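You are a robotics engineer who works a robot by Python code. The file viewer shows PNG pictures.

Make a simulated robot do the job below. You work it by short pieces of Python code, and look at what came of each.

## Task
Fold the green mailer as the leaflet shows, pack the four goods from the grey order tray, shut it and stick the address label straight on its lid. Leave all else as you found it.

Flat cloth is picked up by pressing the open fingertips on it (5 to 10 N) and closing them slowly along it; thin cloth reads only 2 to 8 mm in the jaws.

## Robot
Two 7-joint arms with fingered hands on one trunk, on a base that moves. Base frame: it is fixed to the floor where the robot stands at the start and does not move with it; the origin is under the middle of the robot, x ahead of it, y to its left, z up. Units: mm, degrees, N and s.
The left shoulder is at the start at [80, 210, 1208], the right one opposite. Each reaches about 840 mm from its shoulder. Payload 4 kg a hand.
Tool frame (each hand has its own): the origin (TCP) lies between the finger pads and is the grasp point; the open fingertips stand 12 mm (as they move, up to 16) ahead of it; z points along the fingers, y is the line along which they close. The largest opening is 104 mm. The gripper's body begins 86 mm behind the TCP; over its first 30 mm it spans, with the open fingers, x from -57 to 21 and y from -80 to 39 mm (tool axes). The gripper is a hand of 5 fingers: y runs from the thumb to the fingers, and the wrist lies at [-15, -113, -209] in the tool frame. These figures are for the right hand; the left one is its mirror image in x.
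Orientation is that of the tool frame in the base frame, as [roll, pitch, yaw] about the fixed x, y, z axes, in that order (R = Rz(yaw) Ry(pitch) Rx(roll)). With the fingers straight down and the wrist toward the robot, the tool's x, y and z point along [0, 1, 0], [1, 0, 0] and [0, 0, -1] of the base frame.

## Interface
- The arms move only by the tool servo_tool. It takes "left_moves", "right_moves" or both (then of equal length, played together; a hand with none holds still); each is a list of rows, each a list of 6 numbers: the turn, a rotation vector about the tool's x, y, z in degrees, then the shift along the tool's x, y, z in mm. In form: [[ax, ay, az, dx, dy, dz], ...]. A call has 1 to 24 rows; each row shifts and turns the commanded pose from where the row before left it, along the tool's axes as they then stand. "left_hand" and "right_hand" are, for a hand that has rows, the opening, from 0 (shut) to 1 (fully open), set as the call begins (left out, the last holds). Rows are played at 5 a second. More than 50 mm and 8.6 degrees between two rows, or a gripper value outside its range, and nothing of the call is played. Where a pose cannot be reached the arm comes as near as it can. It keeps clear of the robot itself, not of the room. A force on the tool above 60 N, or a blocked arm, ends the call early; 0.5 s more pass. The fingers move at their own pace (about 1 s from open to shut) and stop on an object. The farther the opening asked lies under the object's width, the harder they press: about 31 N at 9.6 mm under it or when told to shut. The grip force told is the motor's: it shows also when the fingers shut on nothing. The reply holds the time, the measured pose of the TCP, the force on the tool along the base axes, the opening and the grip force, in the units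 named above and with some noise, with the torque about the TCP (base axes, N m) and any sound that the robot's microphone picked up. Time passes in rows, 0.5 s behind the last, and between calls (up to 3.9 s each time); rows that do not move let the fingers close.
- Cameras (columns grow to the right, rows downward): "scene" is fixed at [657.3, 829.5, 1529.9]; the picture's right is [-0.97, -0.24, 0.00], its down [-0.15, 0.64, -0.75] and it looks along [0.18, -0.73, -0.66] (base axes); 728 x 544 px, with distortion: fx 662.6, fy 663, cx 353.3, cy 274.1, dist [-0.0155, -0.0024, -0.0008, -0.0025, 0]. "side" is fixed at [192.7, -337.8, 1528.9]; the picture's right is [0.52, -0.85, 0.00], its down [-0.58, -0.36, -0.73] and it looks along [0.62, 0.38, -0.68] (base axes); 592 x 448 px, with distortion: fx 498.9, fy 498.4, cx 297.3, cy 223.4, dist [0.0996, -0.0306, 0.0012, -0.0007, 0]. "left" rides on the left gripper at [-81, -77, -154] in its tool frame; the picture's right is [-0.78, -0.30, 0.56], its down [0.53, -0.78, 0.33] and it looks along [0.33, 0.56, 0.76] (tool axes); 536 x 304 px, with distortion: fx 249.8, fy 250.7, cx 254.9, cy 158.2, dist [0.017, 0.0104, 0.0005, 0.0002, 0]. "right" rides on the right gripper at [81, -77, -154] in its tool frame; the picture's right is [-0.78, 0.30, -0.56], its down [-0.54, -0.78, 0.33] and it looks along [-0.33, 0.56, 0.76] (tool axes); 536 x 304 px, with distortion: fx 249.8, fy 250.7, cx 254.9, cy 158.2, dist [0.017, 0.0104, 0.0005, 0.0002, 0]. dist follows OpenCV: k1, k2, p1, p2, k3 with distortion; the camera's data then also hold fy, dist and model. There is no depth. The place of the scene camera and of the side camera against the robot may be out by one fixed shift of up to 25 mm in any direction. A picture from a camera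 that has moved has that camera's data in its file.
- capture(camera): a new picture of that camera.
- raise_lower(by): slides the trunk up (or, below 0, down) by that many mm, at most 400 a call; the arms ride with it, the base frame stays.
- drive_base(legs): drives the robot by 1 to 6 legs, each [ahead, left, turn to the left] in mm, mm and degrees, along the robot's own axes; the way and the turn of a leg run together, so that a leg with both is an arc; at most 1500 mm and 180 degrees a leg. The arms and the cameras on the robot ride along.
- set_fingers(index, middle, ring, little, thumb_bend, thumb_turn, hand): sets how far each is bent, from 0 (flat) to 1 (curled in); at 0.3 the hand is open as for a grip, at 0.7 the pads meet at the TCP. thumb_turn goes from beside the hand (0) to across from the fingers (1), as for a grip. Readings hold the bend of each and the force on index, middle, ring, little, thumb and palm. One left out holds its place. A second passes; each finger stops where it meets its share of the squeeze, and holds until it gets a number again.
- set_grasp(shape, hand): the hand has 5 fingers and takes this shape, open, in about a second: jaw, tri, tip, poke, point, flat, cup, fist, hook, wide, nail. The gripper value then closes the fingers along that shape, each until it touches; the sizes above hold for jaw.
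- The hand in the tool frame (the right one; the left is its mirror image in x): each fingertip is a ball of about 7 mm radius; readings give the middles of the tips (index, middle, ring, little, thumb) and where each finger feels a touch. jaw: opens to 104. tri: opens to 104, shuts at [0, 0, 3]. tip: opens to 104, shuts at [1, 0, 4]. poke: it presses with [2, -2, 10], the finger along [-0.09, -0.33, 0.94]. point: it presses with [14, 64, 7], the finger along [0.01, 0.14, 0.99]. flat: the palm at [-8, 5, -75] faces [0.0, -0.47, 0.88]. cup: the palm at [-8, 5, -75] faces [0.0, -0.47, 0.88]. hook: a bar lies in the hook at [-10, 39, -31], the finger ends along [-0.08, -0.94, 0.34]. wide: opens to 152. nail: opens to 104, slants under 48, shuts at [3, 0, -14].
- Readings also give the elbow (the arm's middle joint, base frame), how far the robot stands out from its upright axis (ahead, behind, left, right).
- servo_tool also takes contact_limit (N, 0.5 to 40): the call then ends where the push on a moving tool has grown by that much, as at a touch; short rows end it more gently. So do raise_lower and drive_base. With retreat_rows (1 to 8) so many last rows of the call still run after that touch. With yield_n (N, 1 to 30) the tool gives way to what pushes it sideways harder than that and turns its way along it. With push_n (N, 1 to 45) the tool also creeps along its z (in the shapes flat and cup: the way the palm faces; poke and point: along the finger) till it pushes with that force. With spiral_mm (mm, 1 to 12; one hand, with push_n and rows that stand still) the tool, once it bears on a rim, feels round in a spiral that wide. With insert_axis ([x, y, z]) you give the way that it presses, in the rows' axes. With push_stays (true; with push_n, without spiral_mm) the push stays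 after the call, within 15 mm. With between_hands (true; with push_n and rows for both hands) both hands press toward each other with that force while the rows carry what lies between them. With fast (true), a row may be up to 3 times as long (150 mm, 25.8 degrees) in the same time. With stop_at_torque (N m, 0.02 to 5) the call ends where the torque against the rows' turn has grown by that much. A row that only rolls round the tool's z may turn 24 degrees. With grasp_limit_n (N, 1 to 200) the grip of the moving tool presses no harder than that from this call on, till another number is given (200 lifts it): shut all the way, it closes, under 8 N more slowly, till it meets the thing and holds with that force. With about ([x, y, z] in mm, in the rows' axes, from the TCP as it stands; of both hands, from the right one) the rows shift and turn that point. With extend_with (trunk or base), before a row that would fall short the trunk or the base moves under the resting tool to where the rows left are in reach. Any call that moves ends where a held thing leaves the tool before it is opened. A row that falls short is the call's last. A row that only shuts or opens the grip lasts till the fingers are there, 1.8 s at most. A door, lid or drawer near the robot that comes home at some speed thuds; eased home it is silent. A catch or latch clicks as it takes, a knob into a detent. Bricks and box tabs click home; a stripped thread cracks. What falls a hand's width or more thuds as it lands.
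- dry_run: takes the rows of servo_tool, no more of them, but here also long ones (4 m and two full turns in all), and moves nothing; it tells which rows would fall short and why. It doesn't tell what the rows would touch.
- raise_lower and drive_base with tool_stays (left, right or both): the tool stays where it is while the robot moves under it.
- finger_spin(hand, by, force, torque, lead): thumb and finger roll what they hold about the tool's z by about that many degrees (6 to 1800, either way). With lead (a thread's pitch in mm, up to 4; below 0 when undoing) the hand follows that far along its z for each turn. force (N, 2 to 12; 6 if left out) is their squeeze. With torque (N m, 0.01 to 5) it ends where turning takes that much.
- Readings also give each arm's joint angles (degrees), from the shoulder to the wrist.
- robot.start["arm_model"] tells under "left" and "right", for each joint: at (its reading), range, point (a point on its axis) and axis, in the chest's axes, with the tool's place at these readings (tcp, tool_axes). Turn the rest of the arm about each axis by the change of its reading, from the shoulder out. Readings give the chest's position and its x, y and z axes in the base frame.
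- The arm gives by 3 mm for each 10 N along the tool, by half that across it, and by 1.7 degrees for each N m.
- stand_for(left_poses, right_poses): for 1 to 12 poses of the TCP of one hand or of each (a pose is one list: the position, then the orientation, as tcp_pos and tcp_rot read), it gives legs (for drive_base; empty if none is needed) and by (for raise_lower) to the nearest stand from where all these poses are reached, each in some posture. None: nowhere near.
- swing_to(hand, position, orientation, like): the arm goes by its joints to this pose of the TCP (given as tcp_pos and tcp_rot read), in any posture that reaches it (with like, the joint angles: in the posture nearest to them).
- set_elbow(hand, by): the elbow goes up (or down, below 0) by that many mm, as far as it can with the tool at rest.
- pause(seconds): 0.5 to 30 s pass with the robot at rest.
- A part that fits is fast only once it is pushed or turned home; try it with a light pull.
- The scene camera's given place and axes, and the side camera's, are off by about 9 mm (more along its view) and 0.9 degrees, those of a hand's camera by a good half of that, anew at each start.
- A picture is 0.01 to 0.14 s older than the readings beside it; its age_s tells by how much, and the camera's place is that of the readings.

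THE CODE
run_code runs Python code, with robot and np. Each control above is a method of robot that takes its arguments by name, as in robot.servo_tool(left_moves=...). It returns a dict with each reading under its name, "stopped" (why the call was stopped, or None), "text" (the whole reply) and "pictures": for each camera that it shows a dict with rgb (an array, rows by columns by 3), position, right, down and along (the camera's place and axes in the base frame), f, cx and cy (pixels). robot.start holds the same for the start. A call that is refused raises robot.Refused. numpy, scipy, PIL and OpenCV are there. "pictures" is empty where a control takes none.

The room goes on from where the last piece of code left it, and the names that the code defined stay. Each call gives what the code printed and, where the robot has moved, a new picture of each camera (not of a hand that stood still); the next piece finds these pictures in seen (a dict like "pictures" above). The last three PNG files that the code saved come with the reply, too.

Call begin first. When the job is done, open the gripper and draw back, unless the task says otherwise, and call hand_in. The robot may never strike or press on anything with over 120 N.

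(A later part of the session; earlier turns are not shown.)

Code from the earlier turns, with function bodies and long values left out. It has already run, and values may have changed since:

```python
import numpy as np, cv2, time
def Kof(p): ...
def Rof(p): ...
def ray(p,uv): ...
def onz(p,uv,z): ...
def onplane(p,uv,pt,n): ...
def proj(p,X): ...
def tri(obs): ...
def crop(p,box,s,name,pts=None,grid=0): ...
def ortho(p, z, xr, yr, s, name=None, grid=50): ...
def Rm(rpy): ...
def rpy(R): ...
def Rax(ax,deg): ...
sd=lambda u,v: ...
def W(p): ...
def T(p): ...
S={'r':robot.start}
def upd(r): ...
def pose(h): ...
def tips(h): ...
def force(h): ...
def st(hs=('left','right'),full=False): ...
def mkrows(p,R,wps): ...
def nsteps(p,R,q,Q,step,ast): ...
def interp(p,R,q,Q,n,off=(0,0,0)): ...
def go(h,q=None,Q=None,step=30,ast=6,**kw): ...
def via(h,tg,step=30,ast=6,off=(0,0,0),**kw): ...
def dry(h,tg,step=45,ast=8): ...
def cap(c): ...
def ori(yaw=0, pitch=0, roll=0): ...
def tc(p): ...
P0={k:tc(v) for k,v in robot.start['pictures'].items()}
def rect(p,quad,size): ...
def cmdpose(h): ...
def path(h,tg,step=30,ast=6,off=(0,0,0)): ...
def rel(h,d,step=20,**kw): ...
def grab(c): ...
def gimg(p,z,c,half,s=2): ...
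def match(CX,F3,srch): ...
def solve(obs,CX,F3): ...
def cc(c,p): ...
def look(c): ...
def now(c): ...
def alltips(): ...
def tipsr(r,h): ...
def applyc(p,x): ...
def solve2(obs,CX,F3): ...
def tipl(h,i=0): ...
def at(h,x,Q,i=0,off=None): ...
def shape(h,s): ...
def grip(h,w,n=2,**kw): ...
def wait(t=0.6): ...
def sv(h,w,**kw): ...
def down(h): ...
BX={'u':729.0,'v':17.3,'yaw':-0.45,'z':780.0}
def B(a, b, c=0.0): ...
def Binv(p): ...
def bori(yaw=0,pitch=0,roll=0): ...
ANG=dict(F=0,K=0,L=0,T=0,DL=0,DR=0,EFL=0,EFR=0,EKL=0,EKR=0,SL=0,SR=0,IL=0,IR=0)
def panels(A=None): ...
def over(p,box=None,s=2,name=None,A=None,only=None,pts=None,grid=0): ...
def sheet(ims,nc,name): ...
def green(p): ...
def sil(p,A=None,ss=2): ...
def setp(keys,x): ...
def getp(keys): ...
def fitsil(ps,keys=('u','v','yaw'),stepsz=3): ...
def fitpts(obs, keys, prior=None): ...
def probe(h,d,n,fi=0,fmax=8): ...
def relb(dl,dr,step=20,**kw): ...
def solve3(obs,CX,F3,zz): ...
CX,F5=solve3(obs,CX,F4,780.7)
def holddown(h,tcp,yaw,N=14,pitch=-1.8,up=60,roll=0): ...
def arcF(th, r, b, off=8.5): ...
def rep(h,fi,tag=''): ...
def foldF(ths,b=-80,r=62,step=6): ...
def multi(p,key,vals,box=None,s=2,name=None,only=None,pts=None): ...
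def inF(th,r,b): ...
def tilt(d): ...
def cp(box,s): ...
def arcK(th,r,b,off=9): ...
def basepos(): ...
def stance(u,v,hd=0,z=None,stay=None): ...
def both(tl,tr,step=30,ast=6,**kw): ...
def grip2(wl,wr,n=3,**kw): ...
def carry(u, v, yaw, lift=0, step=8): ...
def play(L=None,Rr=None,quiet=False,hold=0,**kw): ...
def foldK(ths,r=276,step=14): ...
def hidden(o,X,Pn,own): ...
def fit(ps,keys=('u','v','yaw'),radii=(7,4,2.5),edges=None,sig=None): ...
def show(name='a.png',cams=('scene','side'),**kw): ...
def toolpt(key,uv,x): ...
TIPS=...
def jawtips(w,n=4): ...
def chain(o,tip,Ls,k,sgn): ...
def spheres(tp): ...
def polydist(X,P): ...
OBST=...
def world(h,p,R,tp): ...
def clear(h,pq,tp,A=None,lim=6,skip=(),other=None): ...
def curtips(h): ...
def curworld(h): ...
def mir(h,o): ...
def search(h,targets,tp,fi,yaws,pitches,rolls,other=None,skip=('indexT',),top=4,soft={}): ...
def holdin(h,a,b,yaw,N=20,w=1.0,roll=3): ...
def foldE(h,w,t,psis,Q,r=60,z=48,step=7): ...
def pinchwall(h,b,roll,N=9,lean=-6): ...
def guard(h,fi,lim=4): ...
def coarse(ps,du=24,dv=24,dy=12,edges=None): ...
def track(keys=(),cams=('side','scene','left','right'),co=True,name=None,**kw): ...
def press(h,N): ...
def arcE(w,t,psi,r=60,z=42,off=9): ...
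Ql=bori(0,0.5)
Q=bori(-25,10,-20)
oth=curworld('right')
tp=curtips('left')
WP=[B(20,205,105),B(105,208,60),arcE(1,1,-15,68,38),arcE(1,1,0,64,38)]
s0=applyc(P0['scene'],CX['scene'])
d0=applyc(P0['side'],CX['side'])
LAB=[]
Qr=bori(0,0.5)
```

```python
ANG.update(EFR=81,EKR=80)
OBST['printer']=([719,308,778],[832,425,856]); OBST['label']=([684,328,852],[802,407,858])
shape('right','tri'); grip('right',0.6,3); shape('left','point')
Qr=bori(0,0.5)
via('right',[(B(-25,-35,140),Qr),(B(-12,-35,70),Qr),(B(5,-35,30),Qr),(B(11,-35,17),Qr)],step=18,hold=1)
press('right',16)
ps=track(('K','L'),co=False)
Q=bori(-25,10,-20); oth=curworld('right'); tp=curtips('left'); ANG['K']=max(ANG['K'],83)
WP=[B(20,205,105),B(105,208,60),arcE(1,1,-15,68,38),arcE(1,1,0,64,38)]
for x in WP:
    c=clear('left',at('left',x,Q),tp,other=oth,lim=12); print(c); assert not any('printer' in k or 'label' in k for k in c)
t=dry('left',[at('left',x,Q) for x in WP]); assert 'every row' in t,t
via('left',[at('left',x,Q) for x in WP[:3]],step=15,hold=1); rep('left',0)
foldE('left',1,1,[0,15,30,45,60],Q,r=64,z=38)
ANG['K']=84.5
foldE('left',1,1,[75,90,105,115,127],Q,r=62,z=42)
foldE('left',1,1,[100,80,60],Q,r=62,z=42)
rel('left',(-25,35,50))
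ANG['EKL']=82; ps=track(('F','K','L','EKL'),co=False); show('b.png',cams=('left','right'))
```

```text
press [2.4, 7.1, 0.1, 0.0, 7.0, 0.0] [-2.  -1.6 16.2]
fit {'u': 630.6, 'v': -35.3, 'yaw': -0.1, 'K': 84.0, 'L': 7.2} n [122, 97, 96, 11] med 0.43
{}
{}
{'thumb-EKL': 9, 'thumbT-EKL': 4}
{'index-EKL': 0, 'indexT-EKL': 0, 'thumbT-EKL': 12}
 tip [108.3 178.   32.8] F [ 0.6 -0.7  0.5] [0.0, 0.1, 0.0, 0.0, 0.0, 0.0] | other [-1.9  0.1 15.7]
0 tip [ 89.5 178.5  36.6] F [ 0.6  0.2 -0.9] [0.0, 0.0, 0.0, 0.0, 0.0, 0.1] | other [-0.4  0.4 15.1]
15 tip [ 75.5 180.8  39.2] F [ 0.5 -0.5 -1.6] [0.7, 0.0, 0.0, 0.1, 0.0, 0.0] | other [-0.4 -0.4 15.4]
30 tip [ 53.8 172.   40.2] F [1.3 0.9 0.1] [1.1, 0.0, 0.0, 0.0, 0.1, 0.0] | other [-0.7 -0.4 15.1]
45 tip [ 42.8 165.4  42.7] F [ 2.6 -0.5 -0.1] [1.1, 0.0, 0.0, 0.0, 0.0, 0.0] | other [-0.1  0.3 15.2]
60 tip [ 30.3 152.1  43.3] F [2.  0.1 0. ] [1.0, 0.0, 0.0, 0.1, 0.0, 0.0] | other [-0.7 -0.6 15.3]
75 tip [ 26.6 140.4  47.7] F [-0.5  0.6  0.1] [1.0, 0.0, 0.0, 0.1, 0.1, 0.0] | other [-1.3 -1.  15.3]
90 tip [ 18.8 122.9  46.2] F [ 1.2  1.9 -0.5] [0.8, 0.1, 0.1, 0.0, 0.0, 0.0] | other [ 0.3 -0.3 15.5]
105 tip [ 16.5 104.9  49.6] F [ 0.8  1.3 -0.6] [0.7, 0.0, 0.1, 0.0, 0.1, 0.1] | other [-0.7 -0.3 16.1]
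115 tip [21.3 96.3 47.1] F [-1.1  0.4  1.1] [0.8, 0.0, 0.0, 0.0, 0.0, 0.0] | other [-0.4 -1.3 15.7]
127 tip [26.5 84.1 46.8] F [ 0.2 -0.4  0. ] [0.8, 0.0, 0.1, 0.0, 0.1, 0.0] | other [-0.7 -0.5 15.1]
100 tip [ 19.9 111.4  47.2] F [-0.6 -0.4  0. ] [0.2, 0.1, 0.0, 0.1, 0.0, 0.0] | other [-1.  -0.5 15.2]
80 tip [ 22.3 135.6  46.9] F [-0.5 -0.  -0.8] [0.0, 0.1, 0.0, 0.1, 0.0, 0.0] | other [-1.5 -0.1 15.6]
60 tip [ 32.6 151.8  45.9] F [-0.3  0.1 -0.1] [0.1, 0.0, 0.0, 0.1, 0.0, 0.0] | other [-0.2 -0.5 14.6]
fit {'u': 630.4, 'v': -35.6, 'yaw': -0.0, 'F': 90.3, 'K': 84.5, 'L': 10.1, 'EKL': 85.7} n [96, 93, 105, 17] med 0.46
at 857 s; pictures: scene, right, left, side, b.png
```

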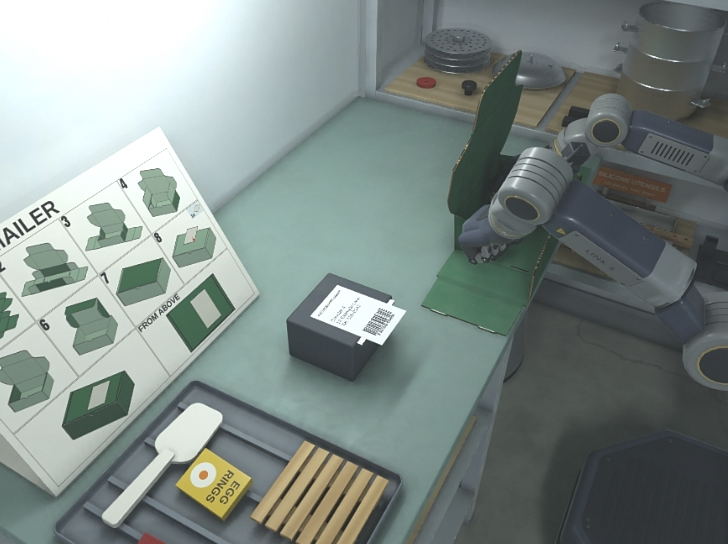

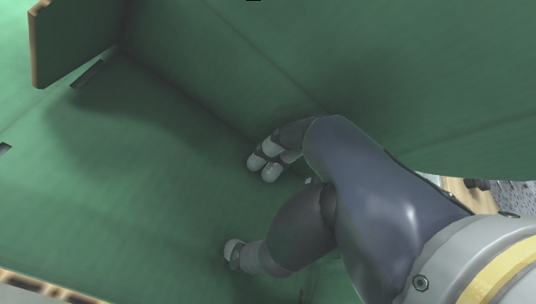

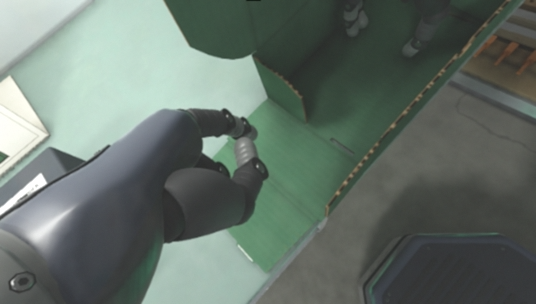

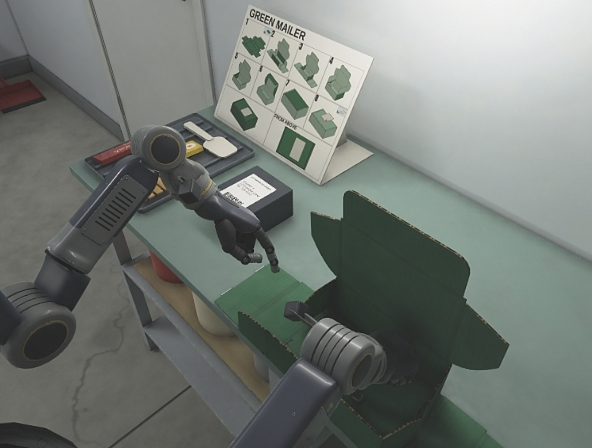

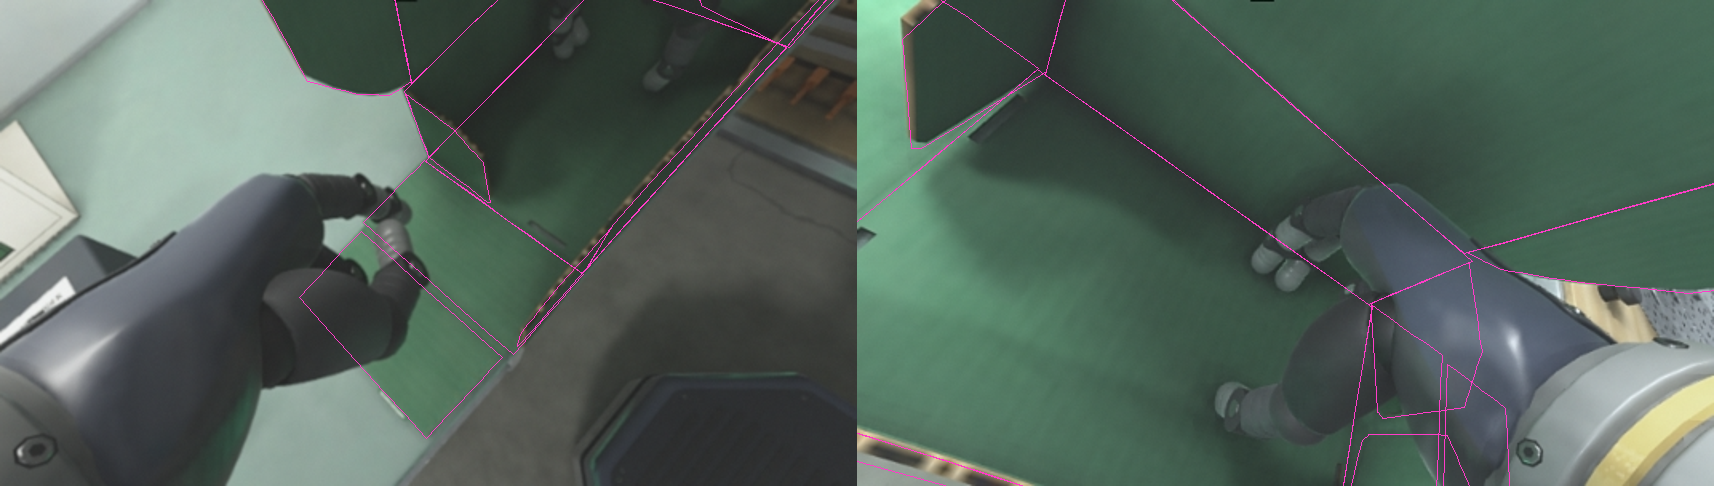

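```python
import inspect
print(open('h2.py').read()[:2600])
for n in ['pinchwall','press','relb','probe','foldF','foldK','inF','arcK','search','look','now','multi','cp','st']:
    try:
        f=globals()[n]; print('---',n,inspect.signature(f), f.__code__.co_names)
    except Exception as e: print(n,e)
print(S['r']['text'])
show('a.png',cams=('scene','side','left','right'))
```

```text
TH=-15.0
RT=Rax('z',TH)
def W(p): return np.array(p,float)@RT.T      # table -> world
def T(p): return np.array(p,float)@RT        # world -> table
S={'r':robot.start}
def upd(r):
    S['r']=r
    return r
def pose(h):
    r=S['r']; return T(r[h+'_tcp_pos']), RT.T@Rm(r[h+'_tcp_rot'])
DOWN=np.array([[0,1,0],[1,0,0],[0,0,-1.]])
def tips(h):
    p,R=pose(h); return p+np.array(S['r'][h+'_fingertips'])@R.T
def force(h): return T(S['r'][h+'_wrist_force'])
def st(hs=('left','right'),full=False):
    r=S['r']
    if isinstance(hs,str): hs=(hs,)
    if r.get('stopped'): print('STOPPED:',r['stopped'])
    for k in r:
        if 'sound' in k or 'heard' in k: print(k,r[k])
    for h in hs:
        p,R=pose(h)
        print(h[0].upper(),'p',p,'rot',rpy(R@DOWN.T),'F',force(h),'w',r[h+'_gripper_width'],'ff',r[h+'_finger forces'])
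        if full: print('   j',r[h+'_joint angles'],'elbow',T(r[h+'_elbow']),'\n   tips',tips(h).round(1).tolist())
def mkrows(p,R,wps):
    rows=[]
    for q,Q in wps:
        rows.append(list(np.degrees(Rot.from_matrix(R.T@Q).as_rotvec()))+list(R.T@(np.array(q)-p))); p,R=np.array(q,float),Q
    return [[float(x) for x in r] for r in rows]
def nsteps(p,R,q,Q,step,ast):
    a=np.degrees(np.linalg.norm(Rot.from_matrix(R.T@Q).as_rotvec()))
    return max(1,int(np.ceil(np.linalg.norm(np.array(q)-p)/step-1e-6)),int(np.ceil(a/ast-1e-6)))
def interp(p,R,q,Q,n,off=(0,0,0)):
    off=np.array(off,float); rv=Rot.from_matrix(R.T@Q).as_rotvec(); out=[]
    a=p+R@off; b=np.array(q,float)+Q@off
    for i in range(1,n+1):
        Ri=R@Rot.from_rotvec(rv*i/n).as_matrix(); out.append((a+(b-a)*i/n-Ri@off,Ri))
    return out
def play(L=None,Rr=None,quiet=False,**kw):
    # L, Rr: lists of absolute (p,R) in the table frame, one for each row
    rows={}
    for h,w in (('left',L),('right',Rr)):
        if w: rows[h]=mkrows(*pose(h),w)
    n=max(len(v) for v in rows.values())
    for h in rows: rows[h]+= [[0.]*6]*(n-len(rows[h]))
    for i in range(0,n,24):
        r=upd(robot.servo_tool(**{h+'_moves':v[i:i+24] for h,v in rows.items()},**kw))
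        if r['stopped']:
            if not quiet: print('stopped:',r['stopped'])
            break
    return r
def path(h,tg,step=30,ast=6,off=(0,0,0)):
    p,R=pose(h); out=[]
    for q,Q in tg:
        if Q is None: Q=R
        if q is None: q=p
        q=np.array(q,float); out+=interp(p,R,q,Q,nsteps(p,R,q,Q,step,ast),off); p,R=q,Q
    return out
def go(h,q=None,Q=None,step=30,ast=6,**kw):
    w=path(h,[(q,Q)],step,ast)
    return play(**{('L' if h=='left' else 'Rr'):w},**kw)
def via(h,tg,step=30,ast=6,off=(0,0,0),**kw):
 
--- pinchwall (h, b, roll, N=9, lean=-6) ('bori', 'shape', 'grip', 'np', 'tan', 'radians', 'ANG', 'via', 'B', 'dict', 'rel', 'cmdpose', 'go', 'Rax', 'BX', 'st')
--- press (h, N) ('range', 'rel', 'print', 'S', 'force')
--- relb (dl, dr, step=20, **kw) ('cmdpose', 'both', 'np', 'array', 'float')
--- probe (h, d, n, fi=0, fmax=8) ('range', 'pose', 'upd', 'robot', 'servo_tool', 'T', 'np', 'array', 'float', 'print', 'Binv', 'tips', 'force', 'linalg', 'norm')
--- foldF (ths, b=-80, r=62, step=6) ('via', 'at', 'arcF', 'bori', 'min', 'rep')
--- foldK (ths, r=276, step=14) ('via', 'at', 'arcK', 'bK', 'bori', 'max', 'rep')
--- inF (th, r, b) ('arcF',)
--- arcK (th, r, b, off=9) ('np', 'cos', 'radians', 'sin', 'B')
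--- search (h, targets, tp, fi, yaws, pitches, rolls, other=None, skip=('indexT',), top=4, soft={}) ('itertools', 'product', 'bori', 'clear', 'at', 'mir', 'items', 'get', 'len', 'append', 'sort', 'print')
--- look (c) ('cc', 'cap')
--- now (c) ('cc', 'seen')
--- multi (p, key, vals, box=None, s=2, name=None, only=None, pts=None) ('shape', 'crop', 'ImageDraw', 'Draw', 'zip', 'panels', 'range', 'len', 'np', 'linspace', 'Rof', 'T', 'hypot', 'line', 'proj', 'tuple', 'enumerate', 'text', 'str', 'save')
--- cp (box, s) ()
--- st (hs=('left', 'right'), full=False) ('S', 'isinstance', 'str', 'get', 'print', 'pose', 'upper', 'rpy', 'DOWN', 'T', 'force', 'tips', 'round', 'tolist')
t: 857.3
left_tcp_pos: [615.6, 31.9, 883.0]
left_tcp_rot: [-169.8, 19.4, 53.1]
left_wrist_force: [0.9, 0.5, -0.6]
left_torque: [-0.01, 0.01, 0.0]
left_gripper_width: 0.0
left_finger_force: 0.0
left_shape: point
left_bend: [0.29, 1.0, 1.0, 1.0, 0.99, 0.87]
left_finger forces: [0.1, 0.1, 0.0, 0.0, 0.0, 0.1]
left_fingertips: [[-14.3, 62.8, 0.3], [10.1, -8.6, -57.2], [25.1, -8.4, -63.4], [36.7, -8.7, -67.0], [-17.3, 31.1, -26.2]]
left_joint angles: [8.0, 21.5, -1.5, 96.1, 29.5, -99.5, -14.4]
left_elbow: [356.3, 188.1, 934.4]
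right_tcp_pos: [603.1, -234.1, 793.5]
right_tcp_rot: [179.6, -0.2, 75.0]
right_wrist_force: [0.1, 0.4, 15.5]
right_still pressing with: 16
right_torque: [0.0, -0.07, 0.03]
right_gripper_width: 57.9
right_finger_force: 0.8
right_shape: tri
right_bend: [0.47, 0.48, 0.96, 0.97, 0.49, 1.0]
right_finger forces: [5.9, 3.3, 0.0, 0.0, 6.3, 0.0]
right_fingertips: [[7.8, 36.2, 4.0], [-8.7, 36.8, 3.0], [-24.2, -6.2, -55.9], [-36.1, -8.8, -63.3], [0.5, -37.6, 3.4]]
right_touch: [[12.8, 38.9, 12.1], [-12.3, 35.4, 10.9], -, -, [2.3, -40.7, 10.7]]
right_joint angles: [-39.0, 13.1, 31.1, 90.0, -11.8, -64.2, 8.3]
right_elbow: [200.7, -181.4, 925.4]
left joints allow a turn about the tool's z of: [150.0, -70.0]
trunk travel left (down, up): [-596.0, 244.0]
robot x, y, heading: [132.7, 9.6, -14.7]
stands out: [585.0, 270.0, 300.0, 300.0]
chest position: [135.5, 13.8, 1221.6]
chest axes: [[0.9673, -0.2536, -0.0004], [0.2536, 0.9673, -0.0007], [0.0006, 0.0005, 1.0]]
at 857 s; pictures: a.png
```

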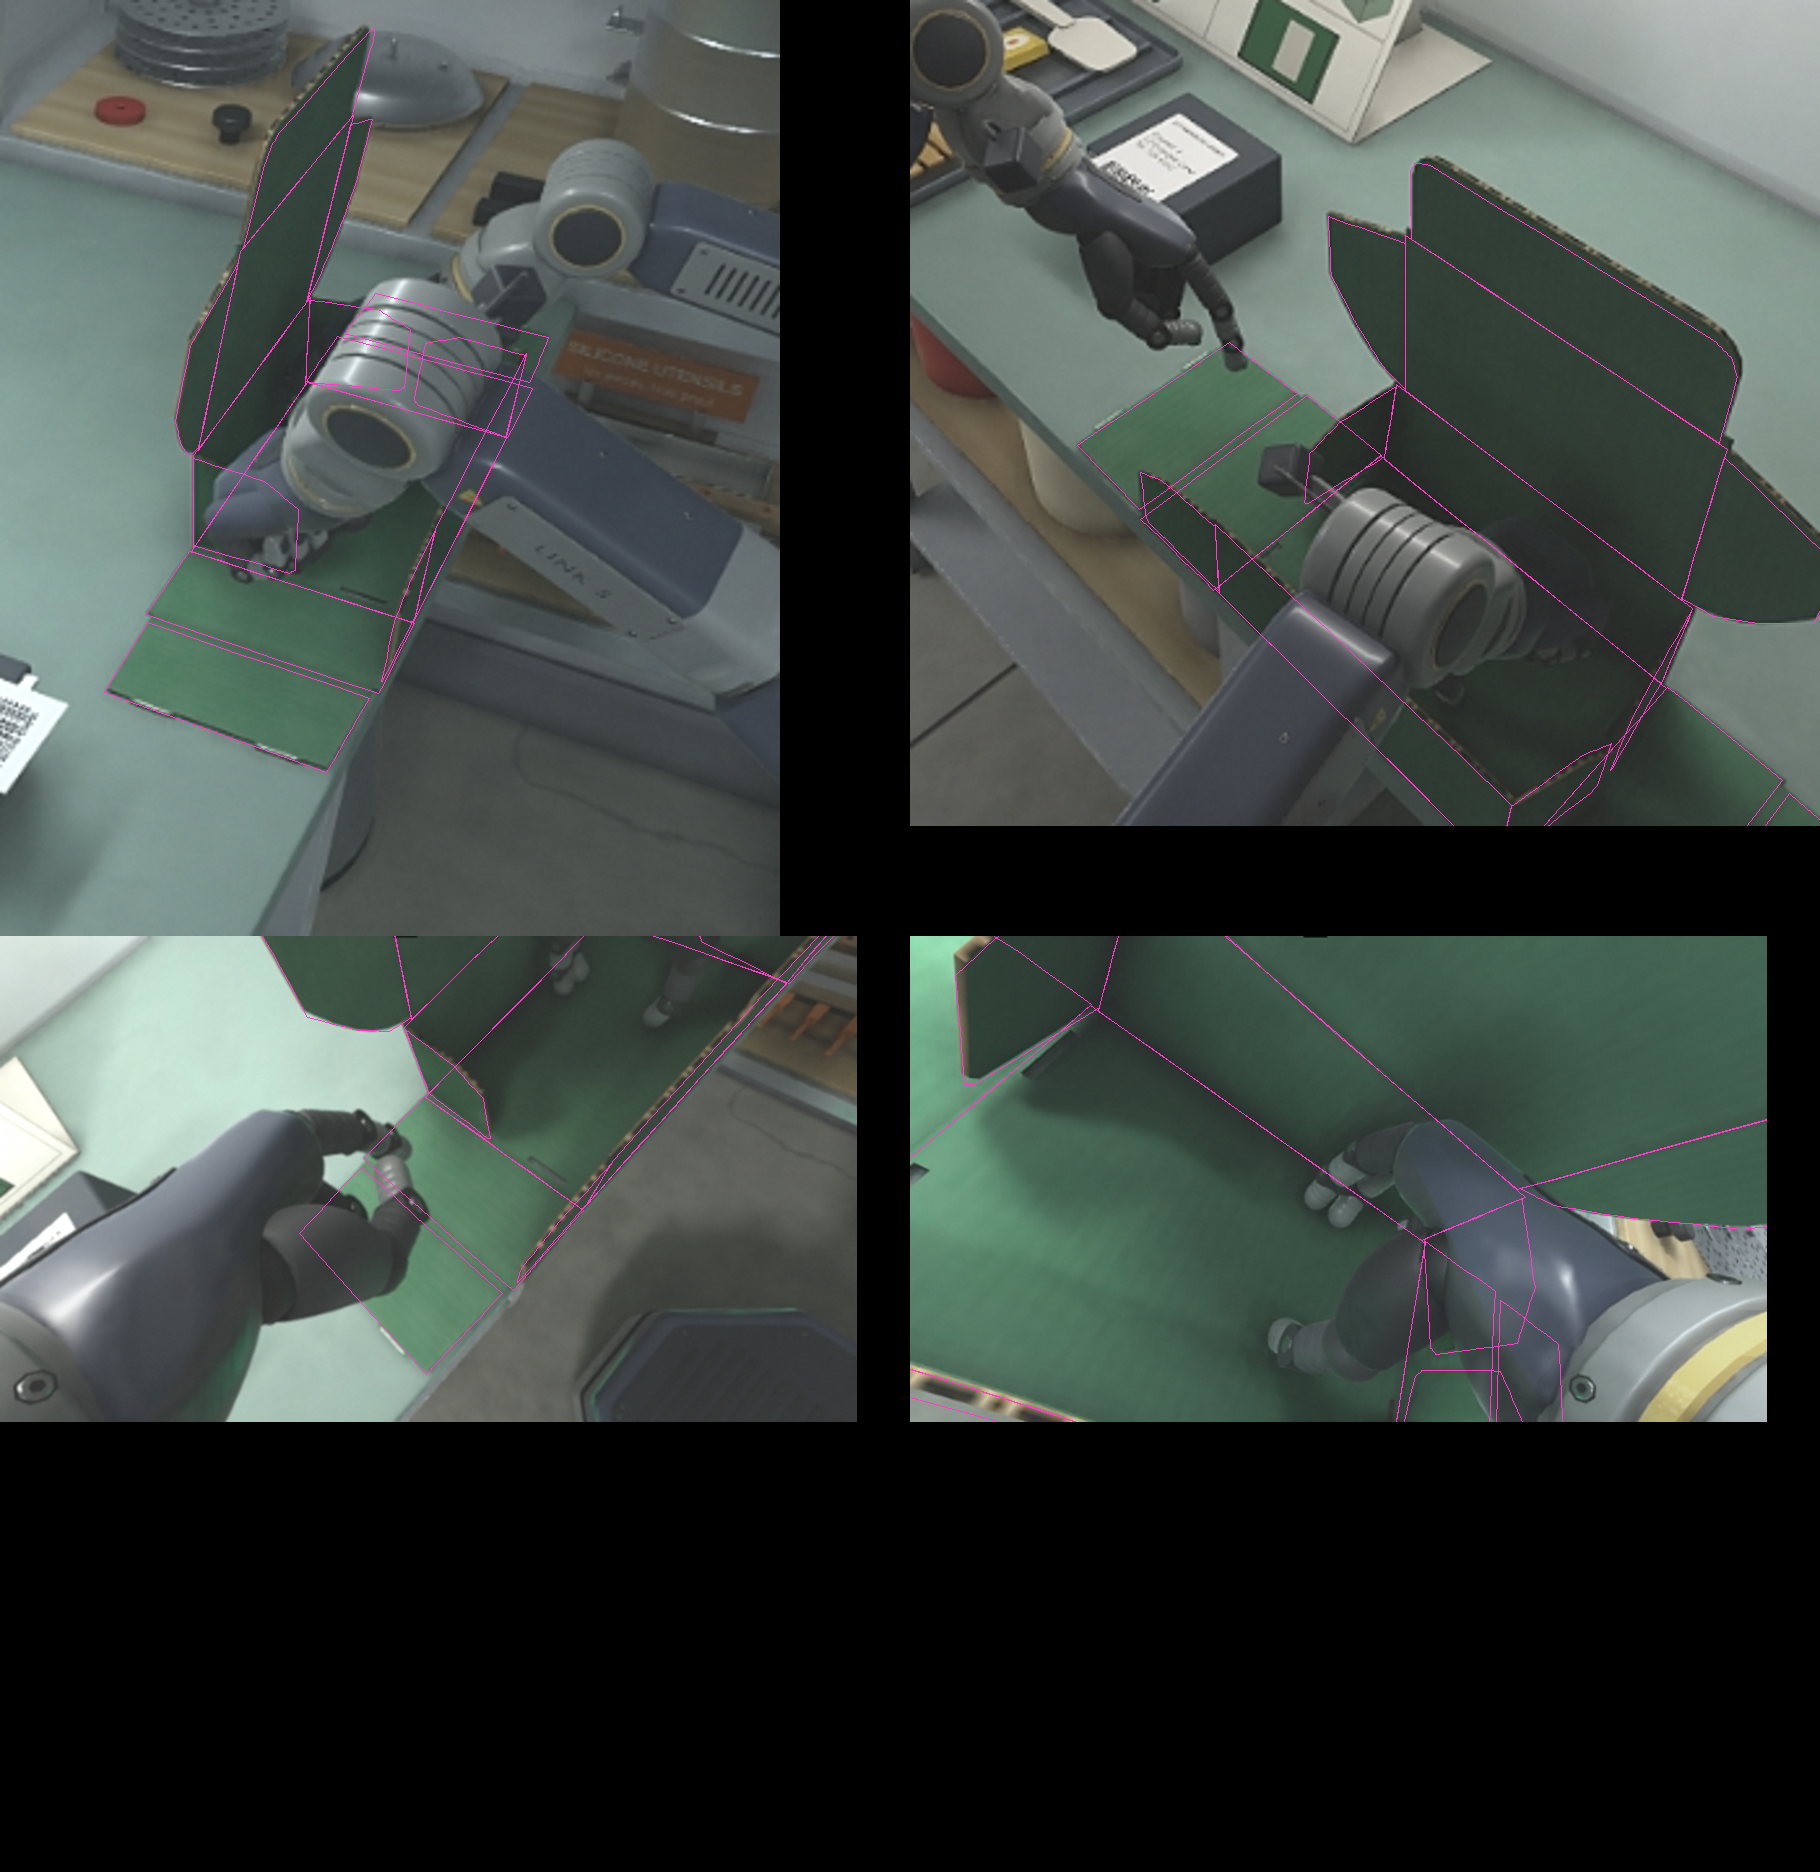

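```python
import dis
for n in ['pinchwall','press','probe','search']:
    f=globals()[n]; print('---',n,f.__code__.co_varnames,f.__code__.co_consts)
for ins in dis.get_instructions(pinchwall):
    if ins.opname not in ('RESUME','PUSH_NULL','PRECALL','CACHE'): print(ins.opname[:6],ins.argrepr,end='; ')
```

```text
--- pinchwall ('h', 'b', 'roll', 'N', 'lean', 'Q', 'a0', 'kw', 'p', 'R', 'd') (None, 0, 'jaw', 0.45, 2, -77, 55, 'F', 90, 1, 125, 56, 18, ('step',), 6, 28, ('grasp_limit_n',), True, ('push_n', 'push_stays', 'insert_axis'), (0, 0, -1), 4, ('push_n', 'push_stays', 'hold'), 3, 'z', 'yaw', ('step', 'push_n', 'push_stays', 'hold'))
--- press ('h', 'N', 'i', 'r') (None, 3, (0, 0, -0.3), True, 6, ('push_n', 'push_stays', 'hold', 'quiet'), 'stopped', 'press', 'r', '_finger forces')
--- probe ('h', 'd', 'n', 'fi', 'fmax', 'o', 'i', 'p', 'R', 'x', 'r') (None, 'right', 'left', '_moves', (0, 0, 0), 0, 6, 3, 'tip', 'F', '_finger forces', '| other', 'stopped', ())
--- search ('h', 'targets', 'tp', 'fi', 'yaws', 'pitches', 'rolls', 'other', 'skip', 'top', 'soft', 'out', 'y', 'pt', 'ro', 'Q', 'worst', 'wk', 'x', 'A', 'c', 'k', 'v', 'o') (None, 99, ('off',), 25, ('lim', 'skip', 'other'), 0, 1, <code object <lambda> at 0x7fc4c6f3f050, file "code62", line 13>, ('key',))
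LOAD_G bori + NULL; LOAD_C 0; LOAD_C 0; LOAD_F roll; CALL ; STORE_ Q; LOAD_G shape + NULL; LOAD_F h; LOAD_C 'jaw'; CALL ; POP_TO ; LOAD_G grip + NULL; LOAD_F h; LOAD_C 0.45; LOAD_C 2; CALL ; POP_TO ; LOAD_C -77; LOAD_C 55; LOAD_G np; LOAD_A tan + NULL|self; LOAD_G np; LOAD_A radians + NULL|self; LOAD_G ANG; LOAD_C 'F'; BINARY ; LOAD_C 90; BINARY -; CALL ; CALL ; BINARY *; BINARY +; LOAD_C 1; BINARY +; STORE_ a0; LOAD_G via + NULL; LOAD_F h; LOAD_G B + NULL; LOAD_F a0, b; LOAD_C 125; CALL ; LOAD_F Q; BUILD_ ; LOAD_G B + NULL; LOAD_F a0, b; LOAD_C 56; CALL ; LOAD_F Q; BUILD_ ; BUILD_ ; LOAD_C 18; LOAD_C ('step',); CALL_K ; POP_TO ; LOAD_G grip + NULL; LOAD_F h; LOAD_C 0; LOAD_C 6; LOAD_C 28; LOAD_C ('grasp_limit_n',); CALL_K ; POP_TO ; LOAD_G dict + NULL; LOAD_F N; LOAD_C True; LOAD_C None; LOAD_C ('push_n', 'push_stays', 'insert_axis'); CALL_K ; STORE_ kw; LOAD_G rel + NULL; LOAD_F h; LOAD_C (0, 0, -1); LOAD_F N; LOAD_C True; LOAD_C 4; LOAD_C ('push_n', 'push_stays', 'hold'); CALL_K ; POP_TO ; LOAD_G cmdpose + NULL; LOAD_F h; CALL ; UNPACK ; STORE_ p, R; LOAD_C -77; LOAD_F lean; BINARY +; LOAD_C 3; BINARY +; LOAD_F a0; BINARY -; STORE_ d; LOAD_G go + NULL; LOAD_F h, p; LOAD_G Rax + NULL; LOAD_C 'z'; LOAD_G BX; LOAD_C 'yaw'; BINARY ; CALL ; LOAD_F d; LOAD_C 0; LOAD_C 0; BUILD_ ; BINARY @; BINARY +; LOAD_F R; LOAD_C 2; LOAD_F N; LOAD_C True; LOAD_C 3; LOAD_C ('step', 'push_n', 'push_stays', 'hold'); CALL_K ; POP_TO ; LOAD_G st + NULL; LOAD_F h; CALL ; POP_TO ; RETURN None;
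at 857 s; pictures: none, as the robot has not moved
```

```python
Qp=bori(11,0,20)
oth=world('right',B(-79,-42,56),Qp,jawtips(0.03))
tp=TIPS['point']
for yaw,pt,ro in [(-48,-3,0),(-40,-3,0),(-55,0,-10),(-35,0,-15),(-60,0,0)]:
    Q=bori(yaw,pt,ro); print(yaw,pt,ro)
    for psi in (-15,0,30,60,90,105,122):
        pq=at('left',arcE(-1,1,psi,60,44),Q,off=mir('left',tp[0]))
        print('   ',psi,clear('left',pq,tp,A={'EFL':max(psi,0)},skip=('indexT',),other=oth))
print(clear('right',(B(-79,-42,56),Qp),jawtips(0.45)))
```

```text
-48 -3 0
    -15 {}
    0 {'index-EFL': 1}
    30 {'index-EFL': 3}
    60 {'index-EFL': 3}
    90 {'index-EFL': 2}
    105 {'index-EFL': 2}
    122 {'index-EFL': 1, 'thumbT-EFL': 4}
-40 -3 0
    -15 {}
    0 {'index-EFL': 2}
    30 {'index-EFL': 3}
    60 {'index-EFL': 3}
    90 {'index-EFL': 2}
    105 {'index-EFL': 2}
    122 {'index-EFL': 1, 'thumb-EFL': 2, 'thumbT-EFL': 0}
-55 0 -10
    -15 {}
    0 {'index-EFL': 0}
    30 {'index-EFL': 2}
    60 {'index-EFL': 3}
    90 {'index-EFL': 3}
    105 {'index-EFL': 3}
    122 {'index-EFL': 2}
-35 0 -15
    -15 {}
    0 {'index-EFL': 1}
    30 {'index-EFL': 2}
    60 {'index-EFL': 3}
    90 {'index-EFL': 3}
    105 {'index-EFL': 3}
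    122 {'index-EFL': 2, 'thumbT-EFL': 5}
-60 0 0
    -15 {}
    0 {'index-EFL': 1}
    30 {'index-EFL': 2}
    60 {'index-EFL': 2}
    90 {'index-EFL': 2}
    105 {'index-EFL': 2}
    122 {'index-EFL': 2}
{}
at 857 s; pictures: none, as the robot has not moved
```

```python
src='''
def pinchwall(h,b,N=9,lean=-6,yo=None,G=28):
    sg=1 if h=='right' else -1
    Q=bori(10*sg if yo is None else yo,0,20*sg)
    shape(h,'jaw'); grip(h,0.45,2)
    a0=-77+55*np.tan(np.radians(ANG['F']-90))+1
    via(h,[(B(a0,b,125),Q),(B(a0,b,56),Q)],step=18)
    grip(h,0,6,grasp_limit_n=G)
    if N:
        rel(h,(0,0,-1),push_n=N,push_stays=True,hold=4)
        p,R=cmdpose(h); d=-77+lean+3-a0
        go(h,p+Rax('z',BX['yaw'])@[d,0,0],R,step=2,push_n=N,push_stays=True,hold=3)
    st(h)
'''
open('h14.py','w').write(src); exec(src)
Q=pose('right')[1]
via('right',[(B(6,-35,30),Q),(B(-12,-35,70),Q),(B(-25,-35,140),Q),(B(-70,-42,140),Q)],step=18)
st('right')
pinchwall('right',-42)
track(('F',)); show('a.png',cams=('scene','side','left','right'))
```

```text
R p [559.6 -77.1 917.2] rot [-0.1  0.5 -0. ] F [-1.  -0.7 -0.2] w 61.1 ff [0.0, 0.0, 0.1, 0.0, 0.0, 0.1]
R p [551.6 -76.  835.9] rot [20.1 -0.7  9.9] F [ 1.7 -1.7  8.4] w 0.3 ff [19.8, 4.2, 4.3, 0.0, 26.5, 0.0]
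coarse {'u': np.float64(626.4381844984766), 'v': np.float64(-31.59669346734995), 'yaw': np.float64(1.9759397850759797), 'z': 780.0}
fit {'u': 627.0, 'v': -31.3, 'yaw': 2.4, 'F': 89.8} n [100, 72, 87, 86] med 0.38
at 871 s; pictures: scene, right, side, a.png
```

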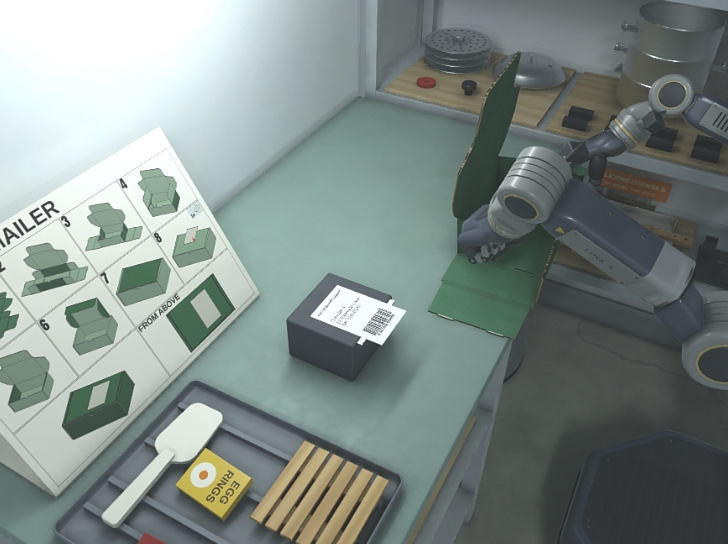

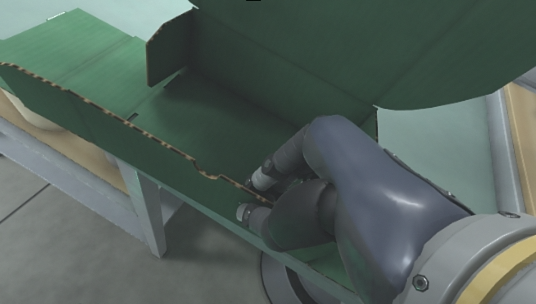

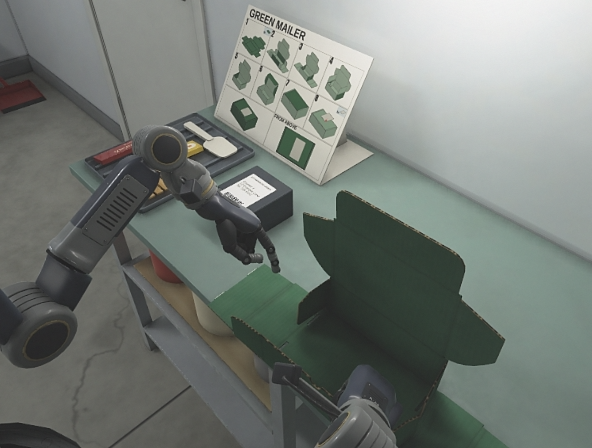

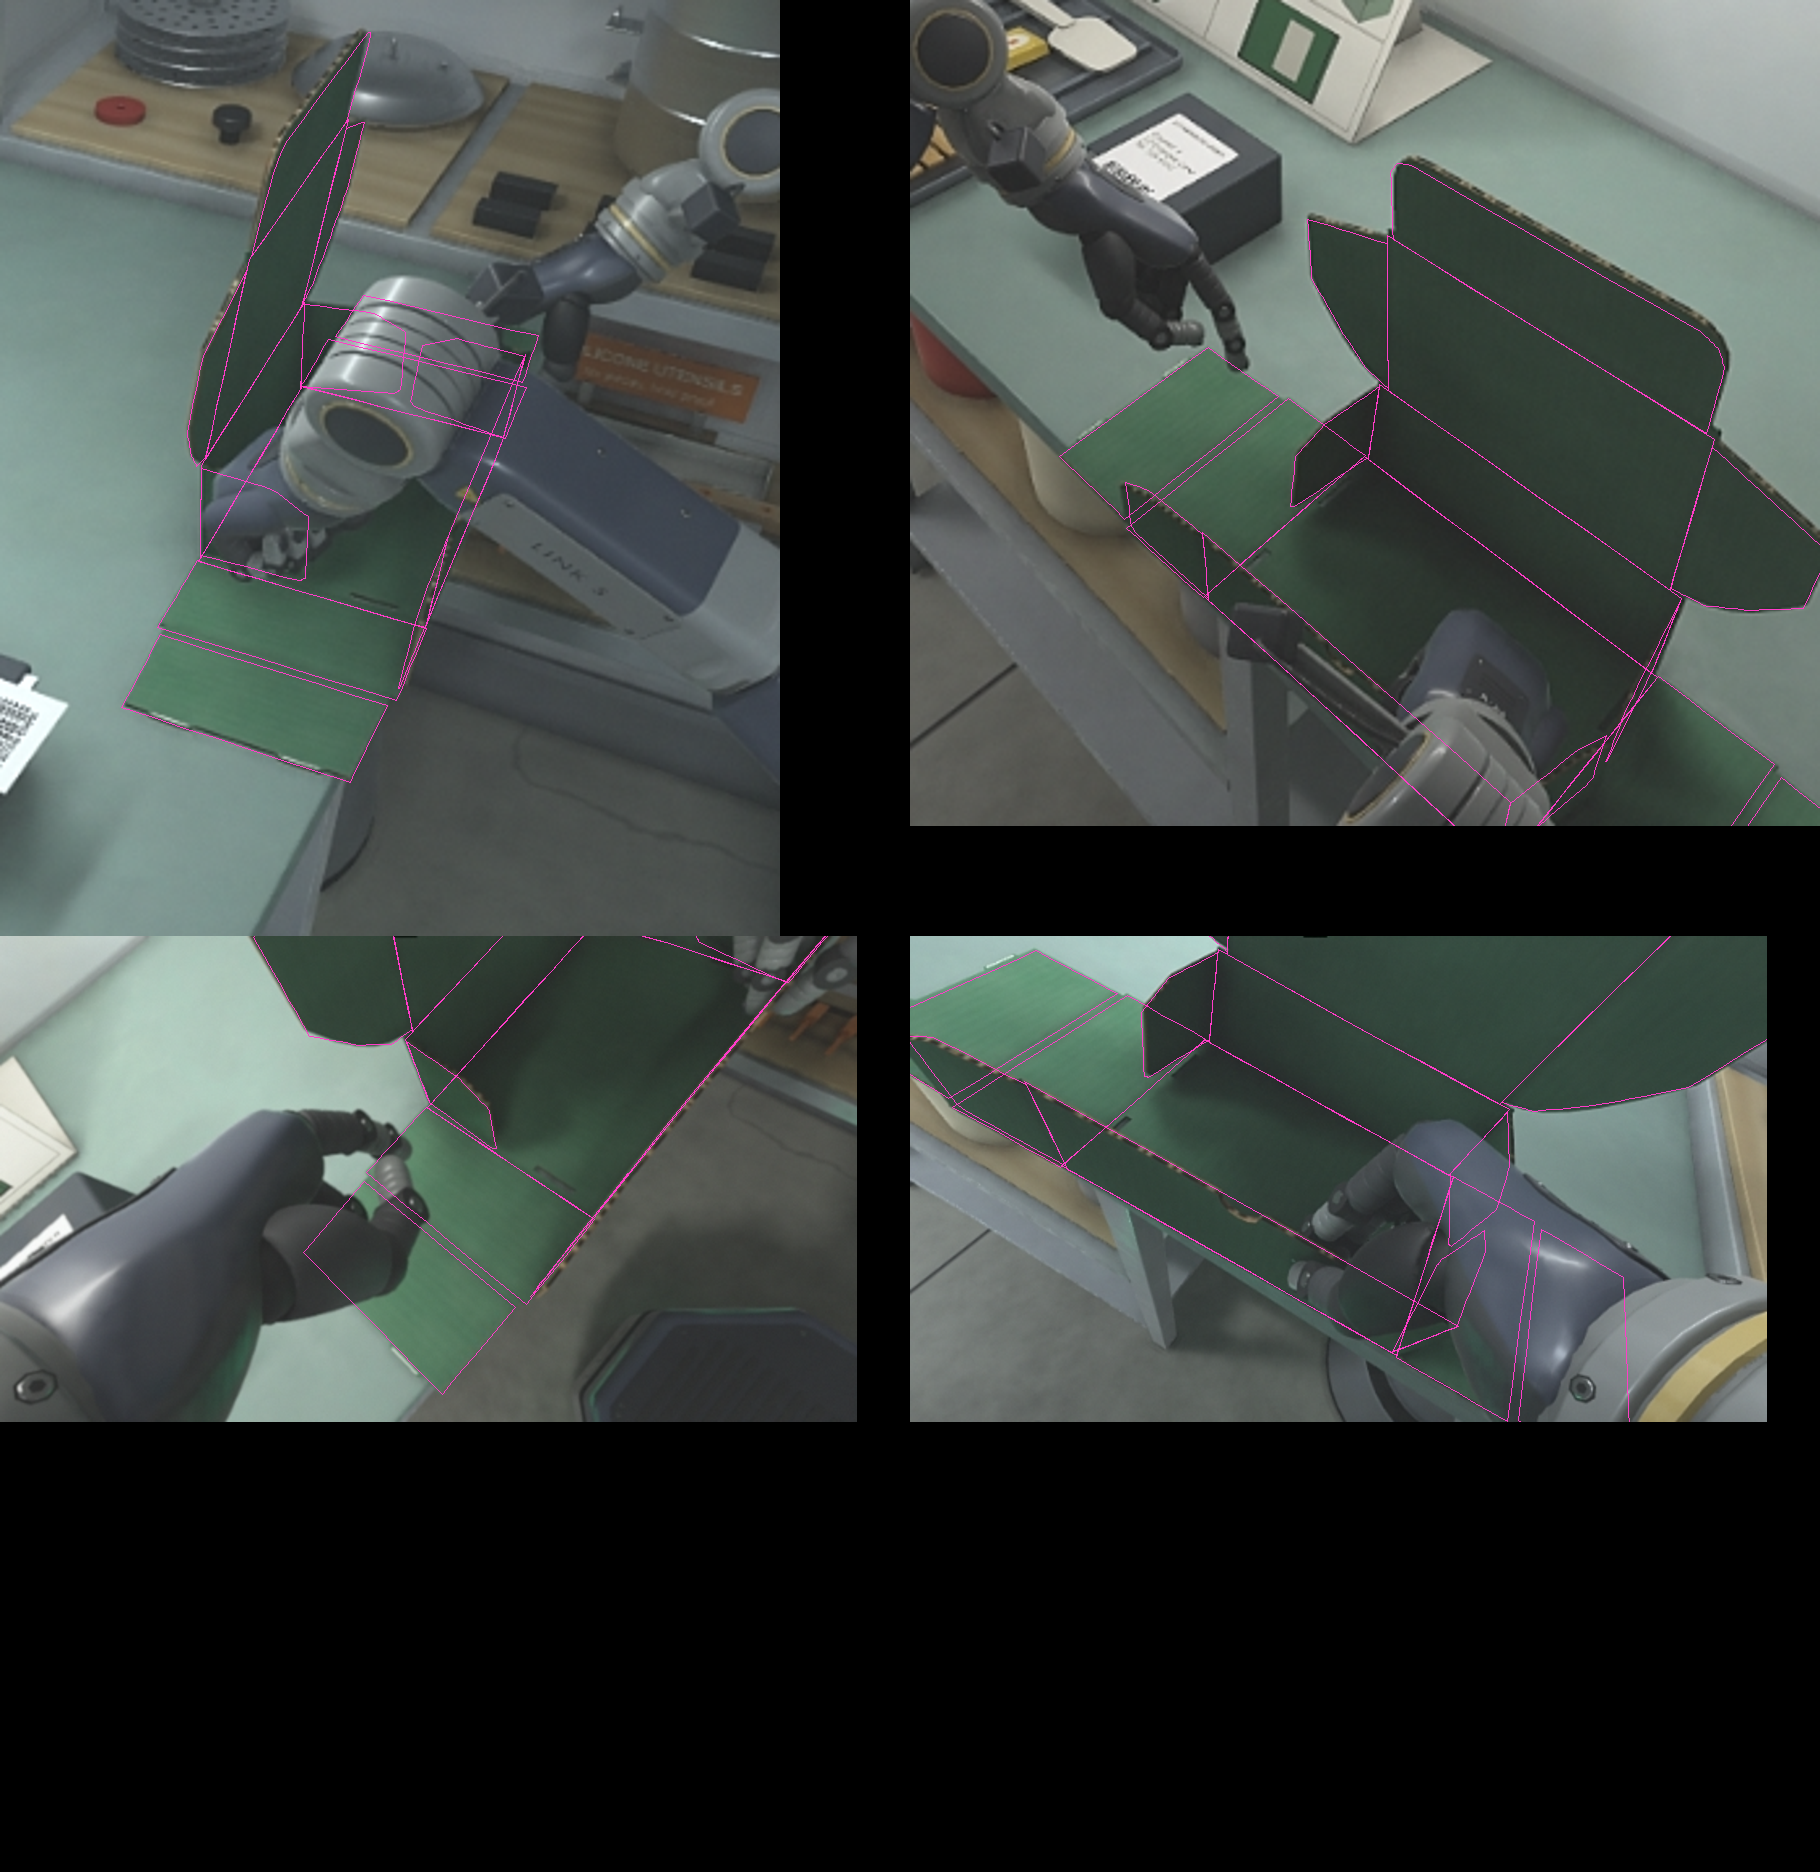

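```python
Q=bori(-50,-2,-5)
tg=[at('left',B(8,187,135),pose('left')[1]),at('left',arcE(-1,1,-15,60,135),Q),at('left',arcE(-1,1,-15,60,44),Q)]+[at('left',arcE(-1,1,p,60,44),Q) for p in (0,30,60,90,122)]
print(dry('left',tg))
for pq,psi in zip(tg,(0,0,0,0,30,60,90,122)): print(clear('left',pq,curtips('left'),A={'EFL':psi},skip=('indexT',),other=curworld('right')))
```

```text
every row is in reach
left fingertips at the last pose, as now bent (base frame): [[595.0, -99.0, 825.0], [588.0, -21.0, 877.0], [601.0, -13.0, 881.0], [612.0, -7.0, 884.0], [579.0, -71.0, 851.0]]
{}
{}
{}
{'index-EFL': 0}
{'index-EFL': 1}
{'index-EFL': 2}
{'index-EFL': 2}
{'index-EFL': 1}
at 871 s; pictures: scene, side
```

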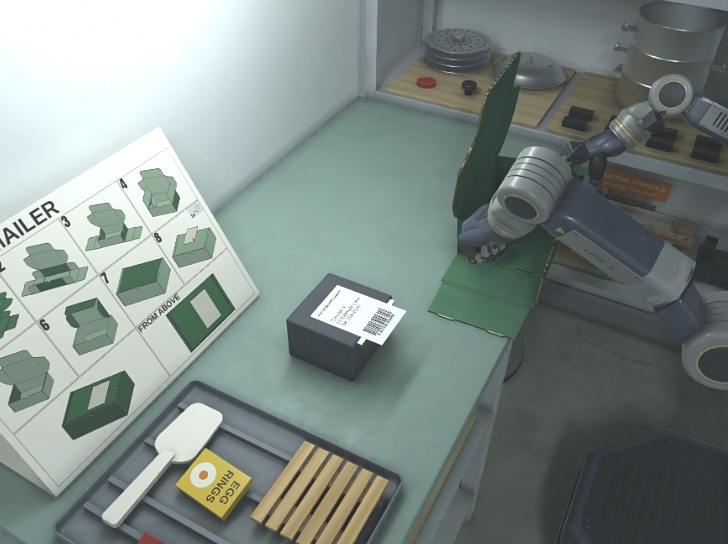

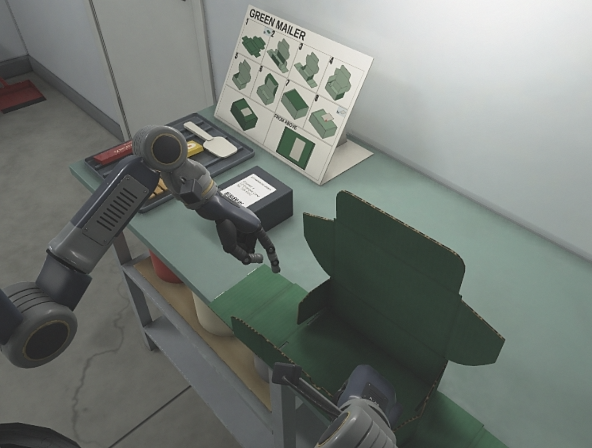

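```python
via('left',tg[:3],step=20,hold=1); rep('left',0,'start'); guard('left',0)
foldE('left',-1,1,[0,15,30,45,60,75,90,100,110,118,125],Q,r=60,z=44)
ANG['EFL']=122
show('a.png',cams=('side','right'))
```

```text
start tip [-102.5  169.    44.2] F [-0.3  0.5 -0.1] [0.1, 0.0, 0.0, 0.0, 0.1, 0.1] | other [ 1.7 -3.5  7.9]
0 tip [-86.  174.6  43.9] F [-1.4 -0.2 -0.3] [0.0, 0.1, 0.0, 0.0, 0.0, 0.0] | other [ 1.8 -2.   8.8]
15 tip [-72.1 176.7  43. ] F [-1.2 -0.1  0.1] [0.8, 0.0, 0.0, 0.0, 0.0, 0.0] | other [ 1.3 -1.9  7.8]
30 tip [-52.5 168.7  45.1] F [-0.9  0.1 -0.5] [1.1, 0.1, 0.0, 0.0, 0.0, 0.0] | other [ 1.3 -2.9  8.6]
45 tip [-43.4 162.5  44.4] F [-0.3 -1.1  0.8] [0.7, 0.1, 0.0, 0.0, 0.1, 0.1] | other [ 2.2 -1.9  7.4]
60 tip [-29.3 154.   46.2] F [-1.   1.1  0.3] [0.9, 0.0, 0.0, 0.0, 0.0, 0.0] | other [ 2.3 -2.6  8.1]
75 tip [-20.3 135.3  42.1] F [-0.4  0.9 -0.3] [0.6, 0.0, 0.0, 0.1, 0.1, 0.1] | other [ 1.4 -2.   9.2]
90 tip [-17.9 124.3  44. ] F [ 0.7  1.  -0.4] [0.7, 0.0, 0.0, 0.1, 0.0, 0.0] | other [ 1.4 -1.7  9.8]
100 tip [-14.7 112.9  43.4] F [0.7 0.3 0.2] [0.7, 0.0, 0.0, 0.0, 0.0, 0.0] | other [ 1.  -1.9  8. ]
110 tip [-17.6 100.5  45.8] F [ 0.6 -0.2  0.4] [0.7, 0.1, 0.1, 0.0, 0.0, 0.0] | other [ 0.6 -1.9  8.8]
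118 tip [-19.7  95.2  43.5] F [0.2 0.8 0.4] [0.6, 0.0, 0.0, 0.0, 0.1, 0.0] | other [ 1.3 -2.3  8. ]
125 tip [-23.3  88.2  44.3] F [ 0.9  0.8 -0.8] [0.9, 0.0, 0.1, 0.0, 0.0, 0.0] | other [-0.8 -1.8  7.9]
at 885 s; pictures: scene, left, side, a.png
```

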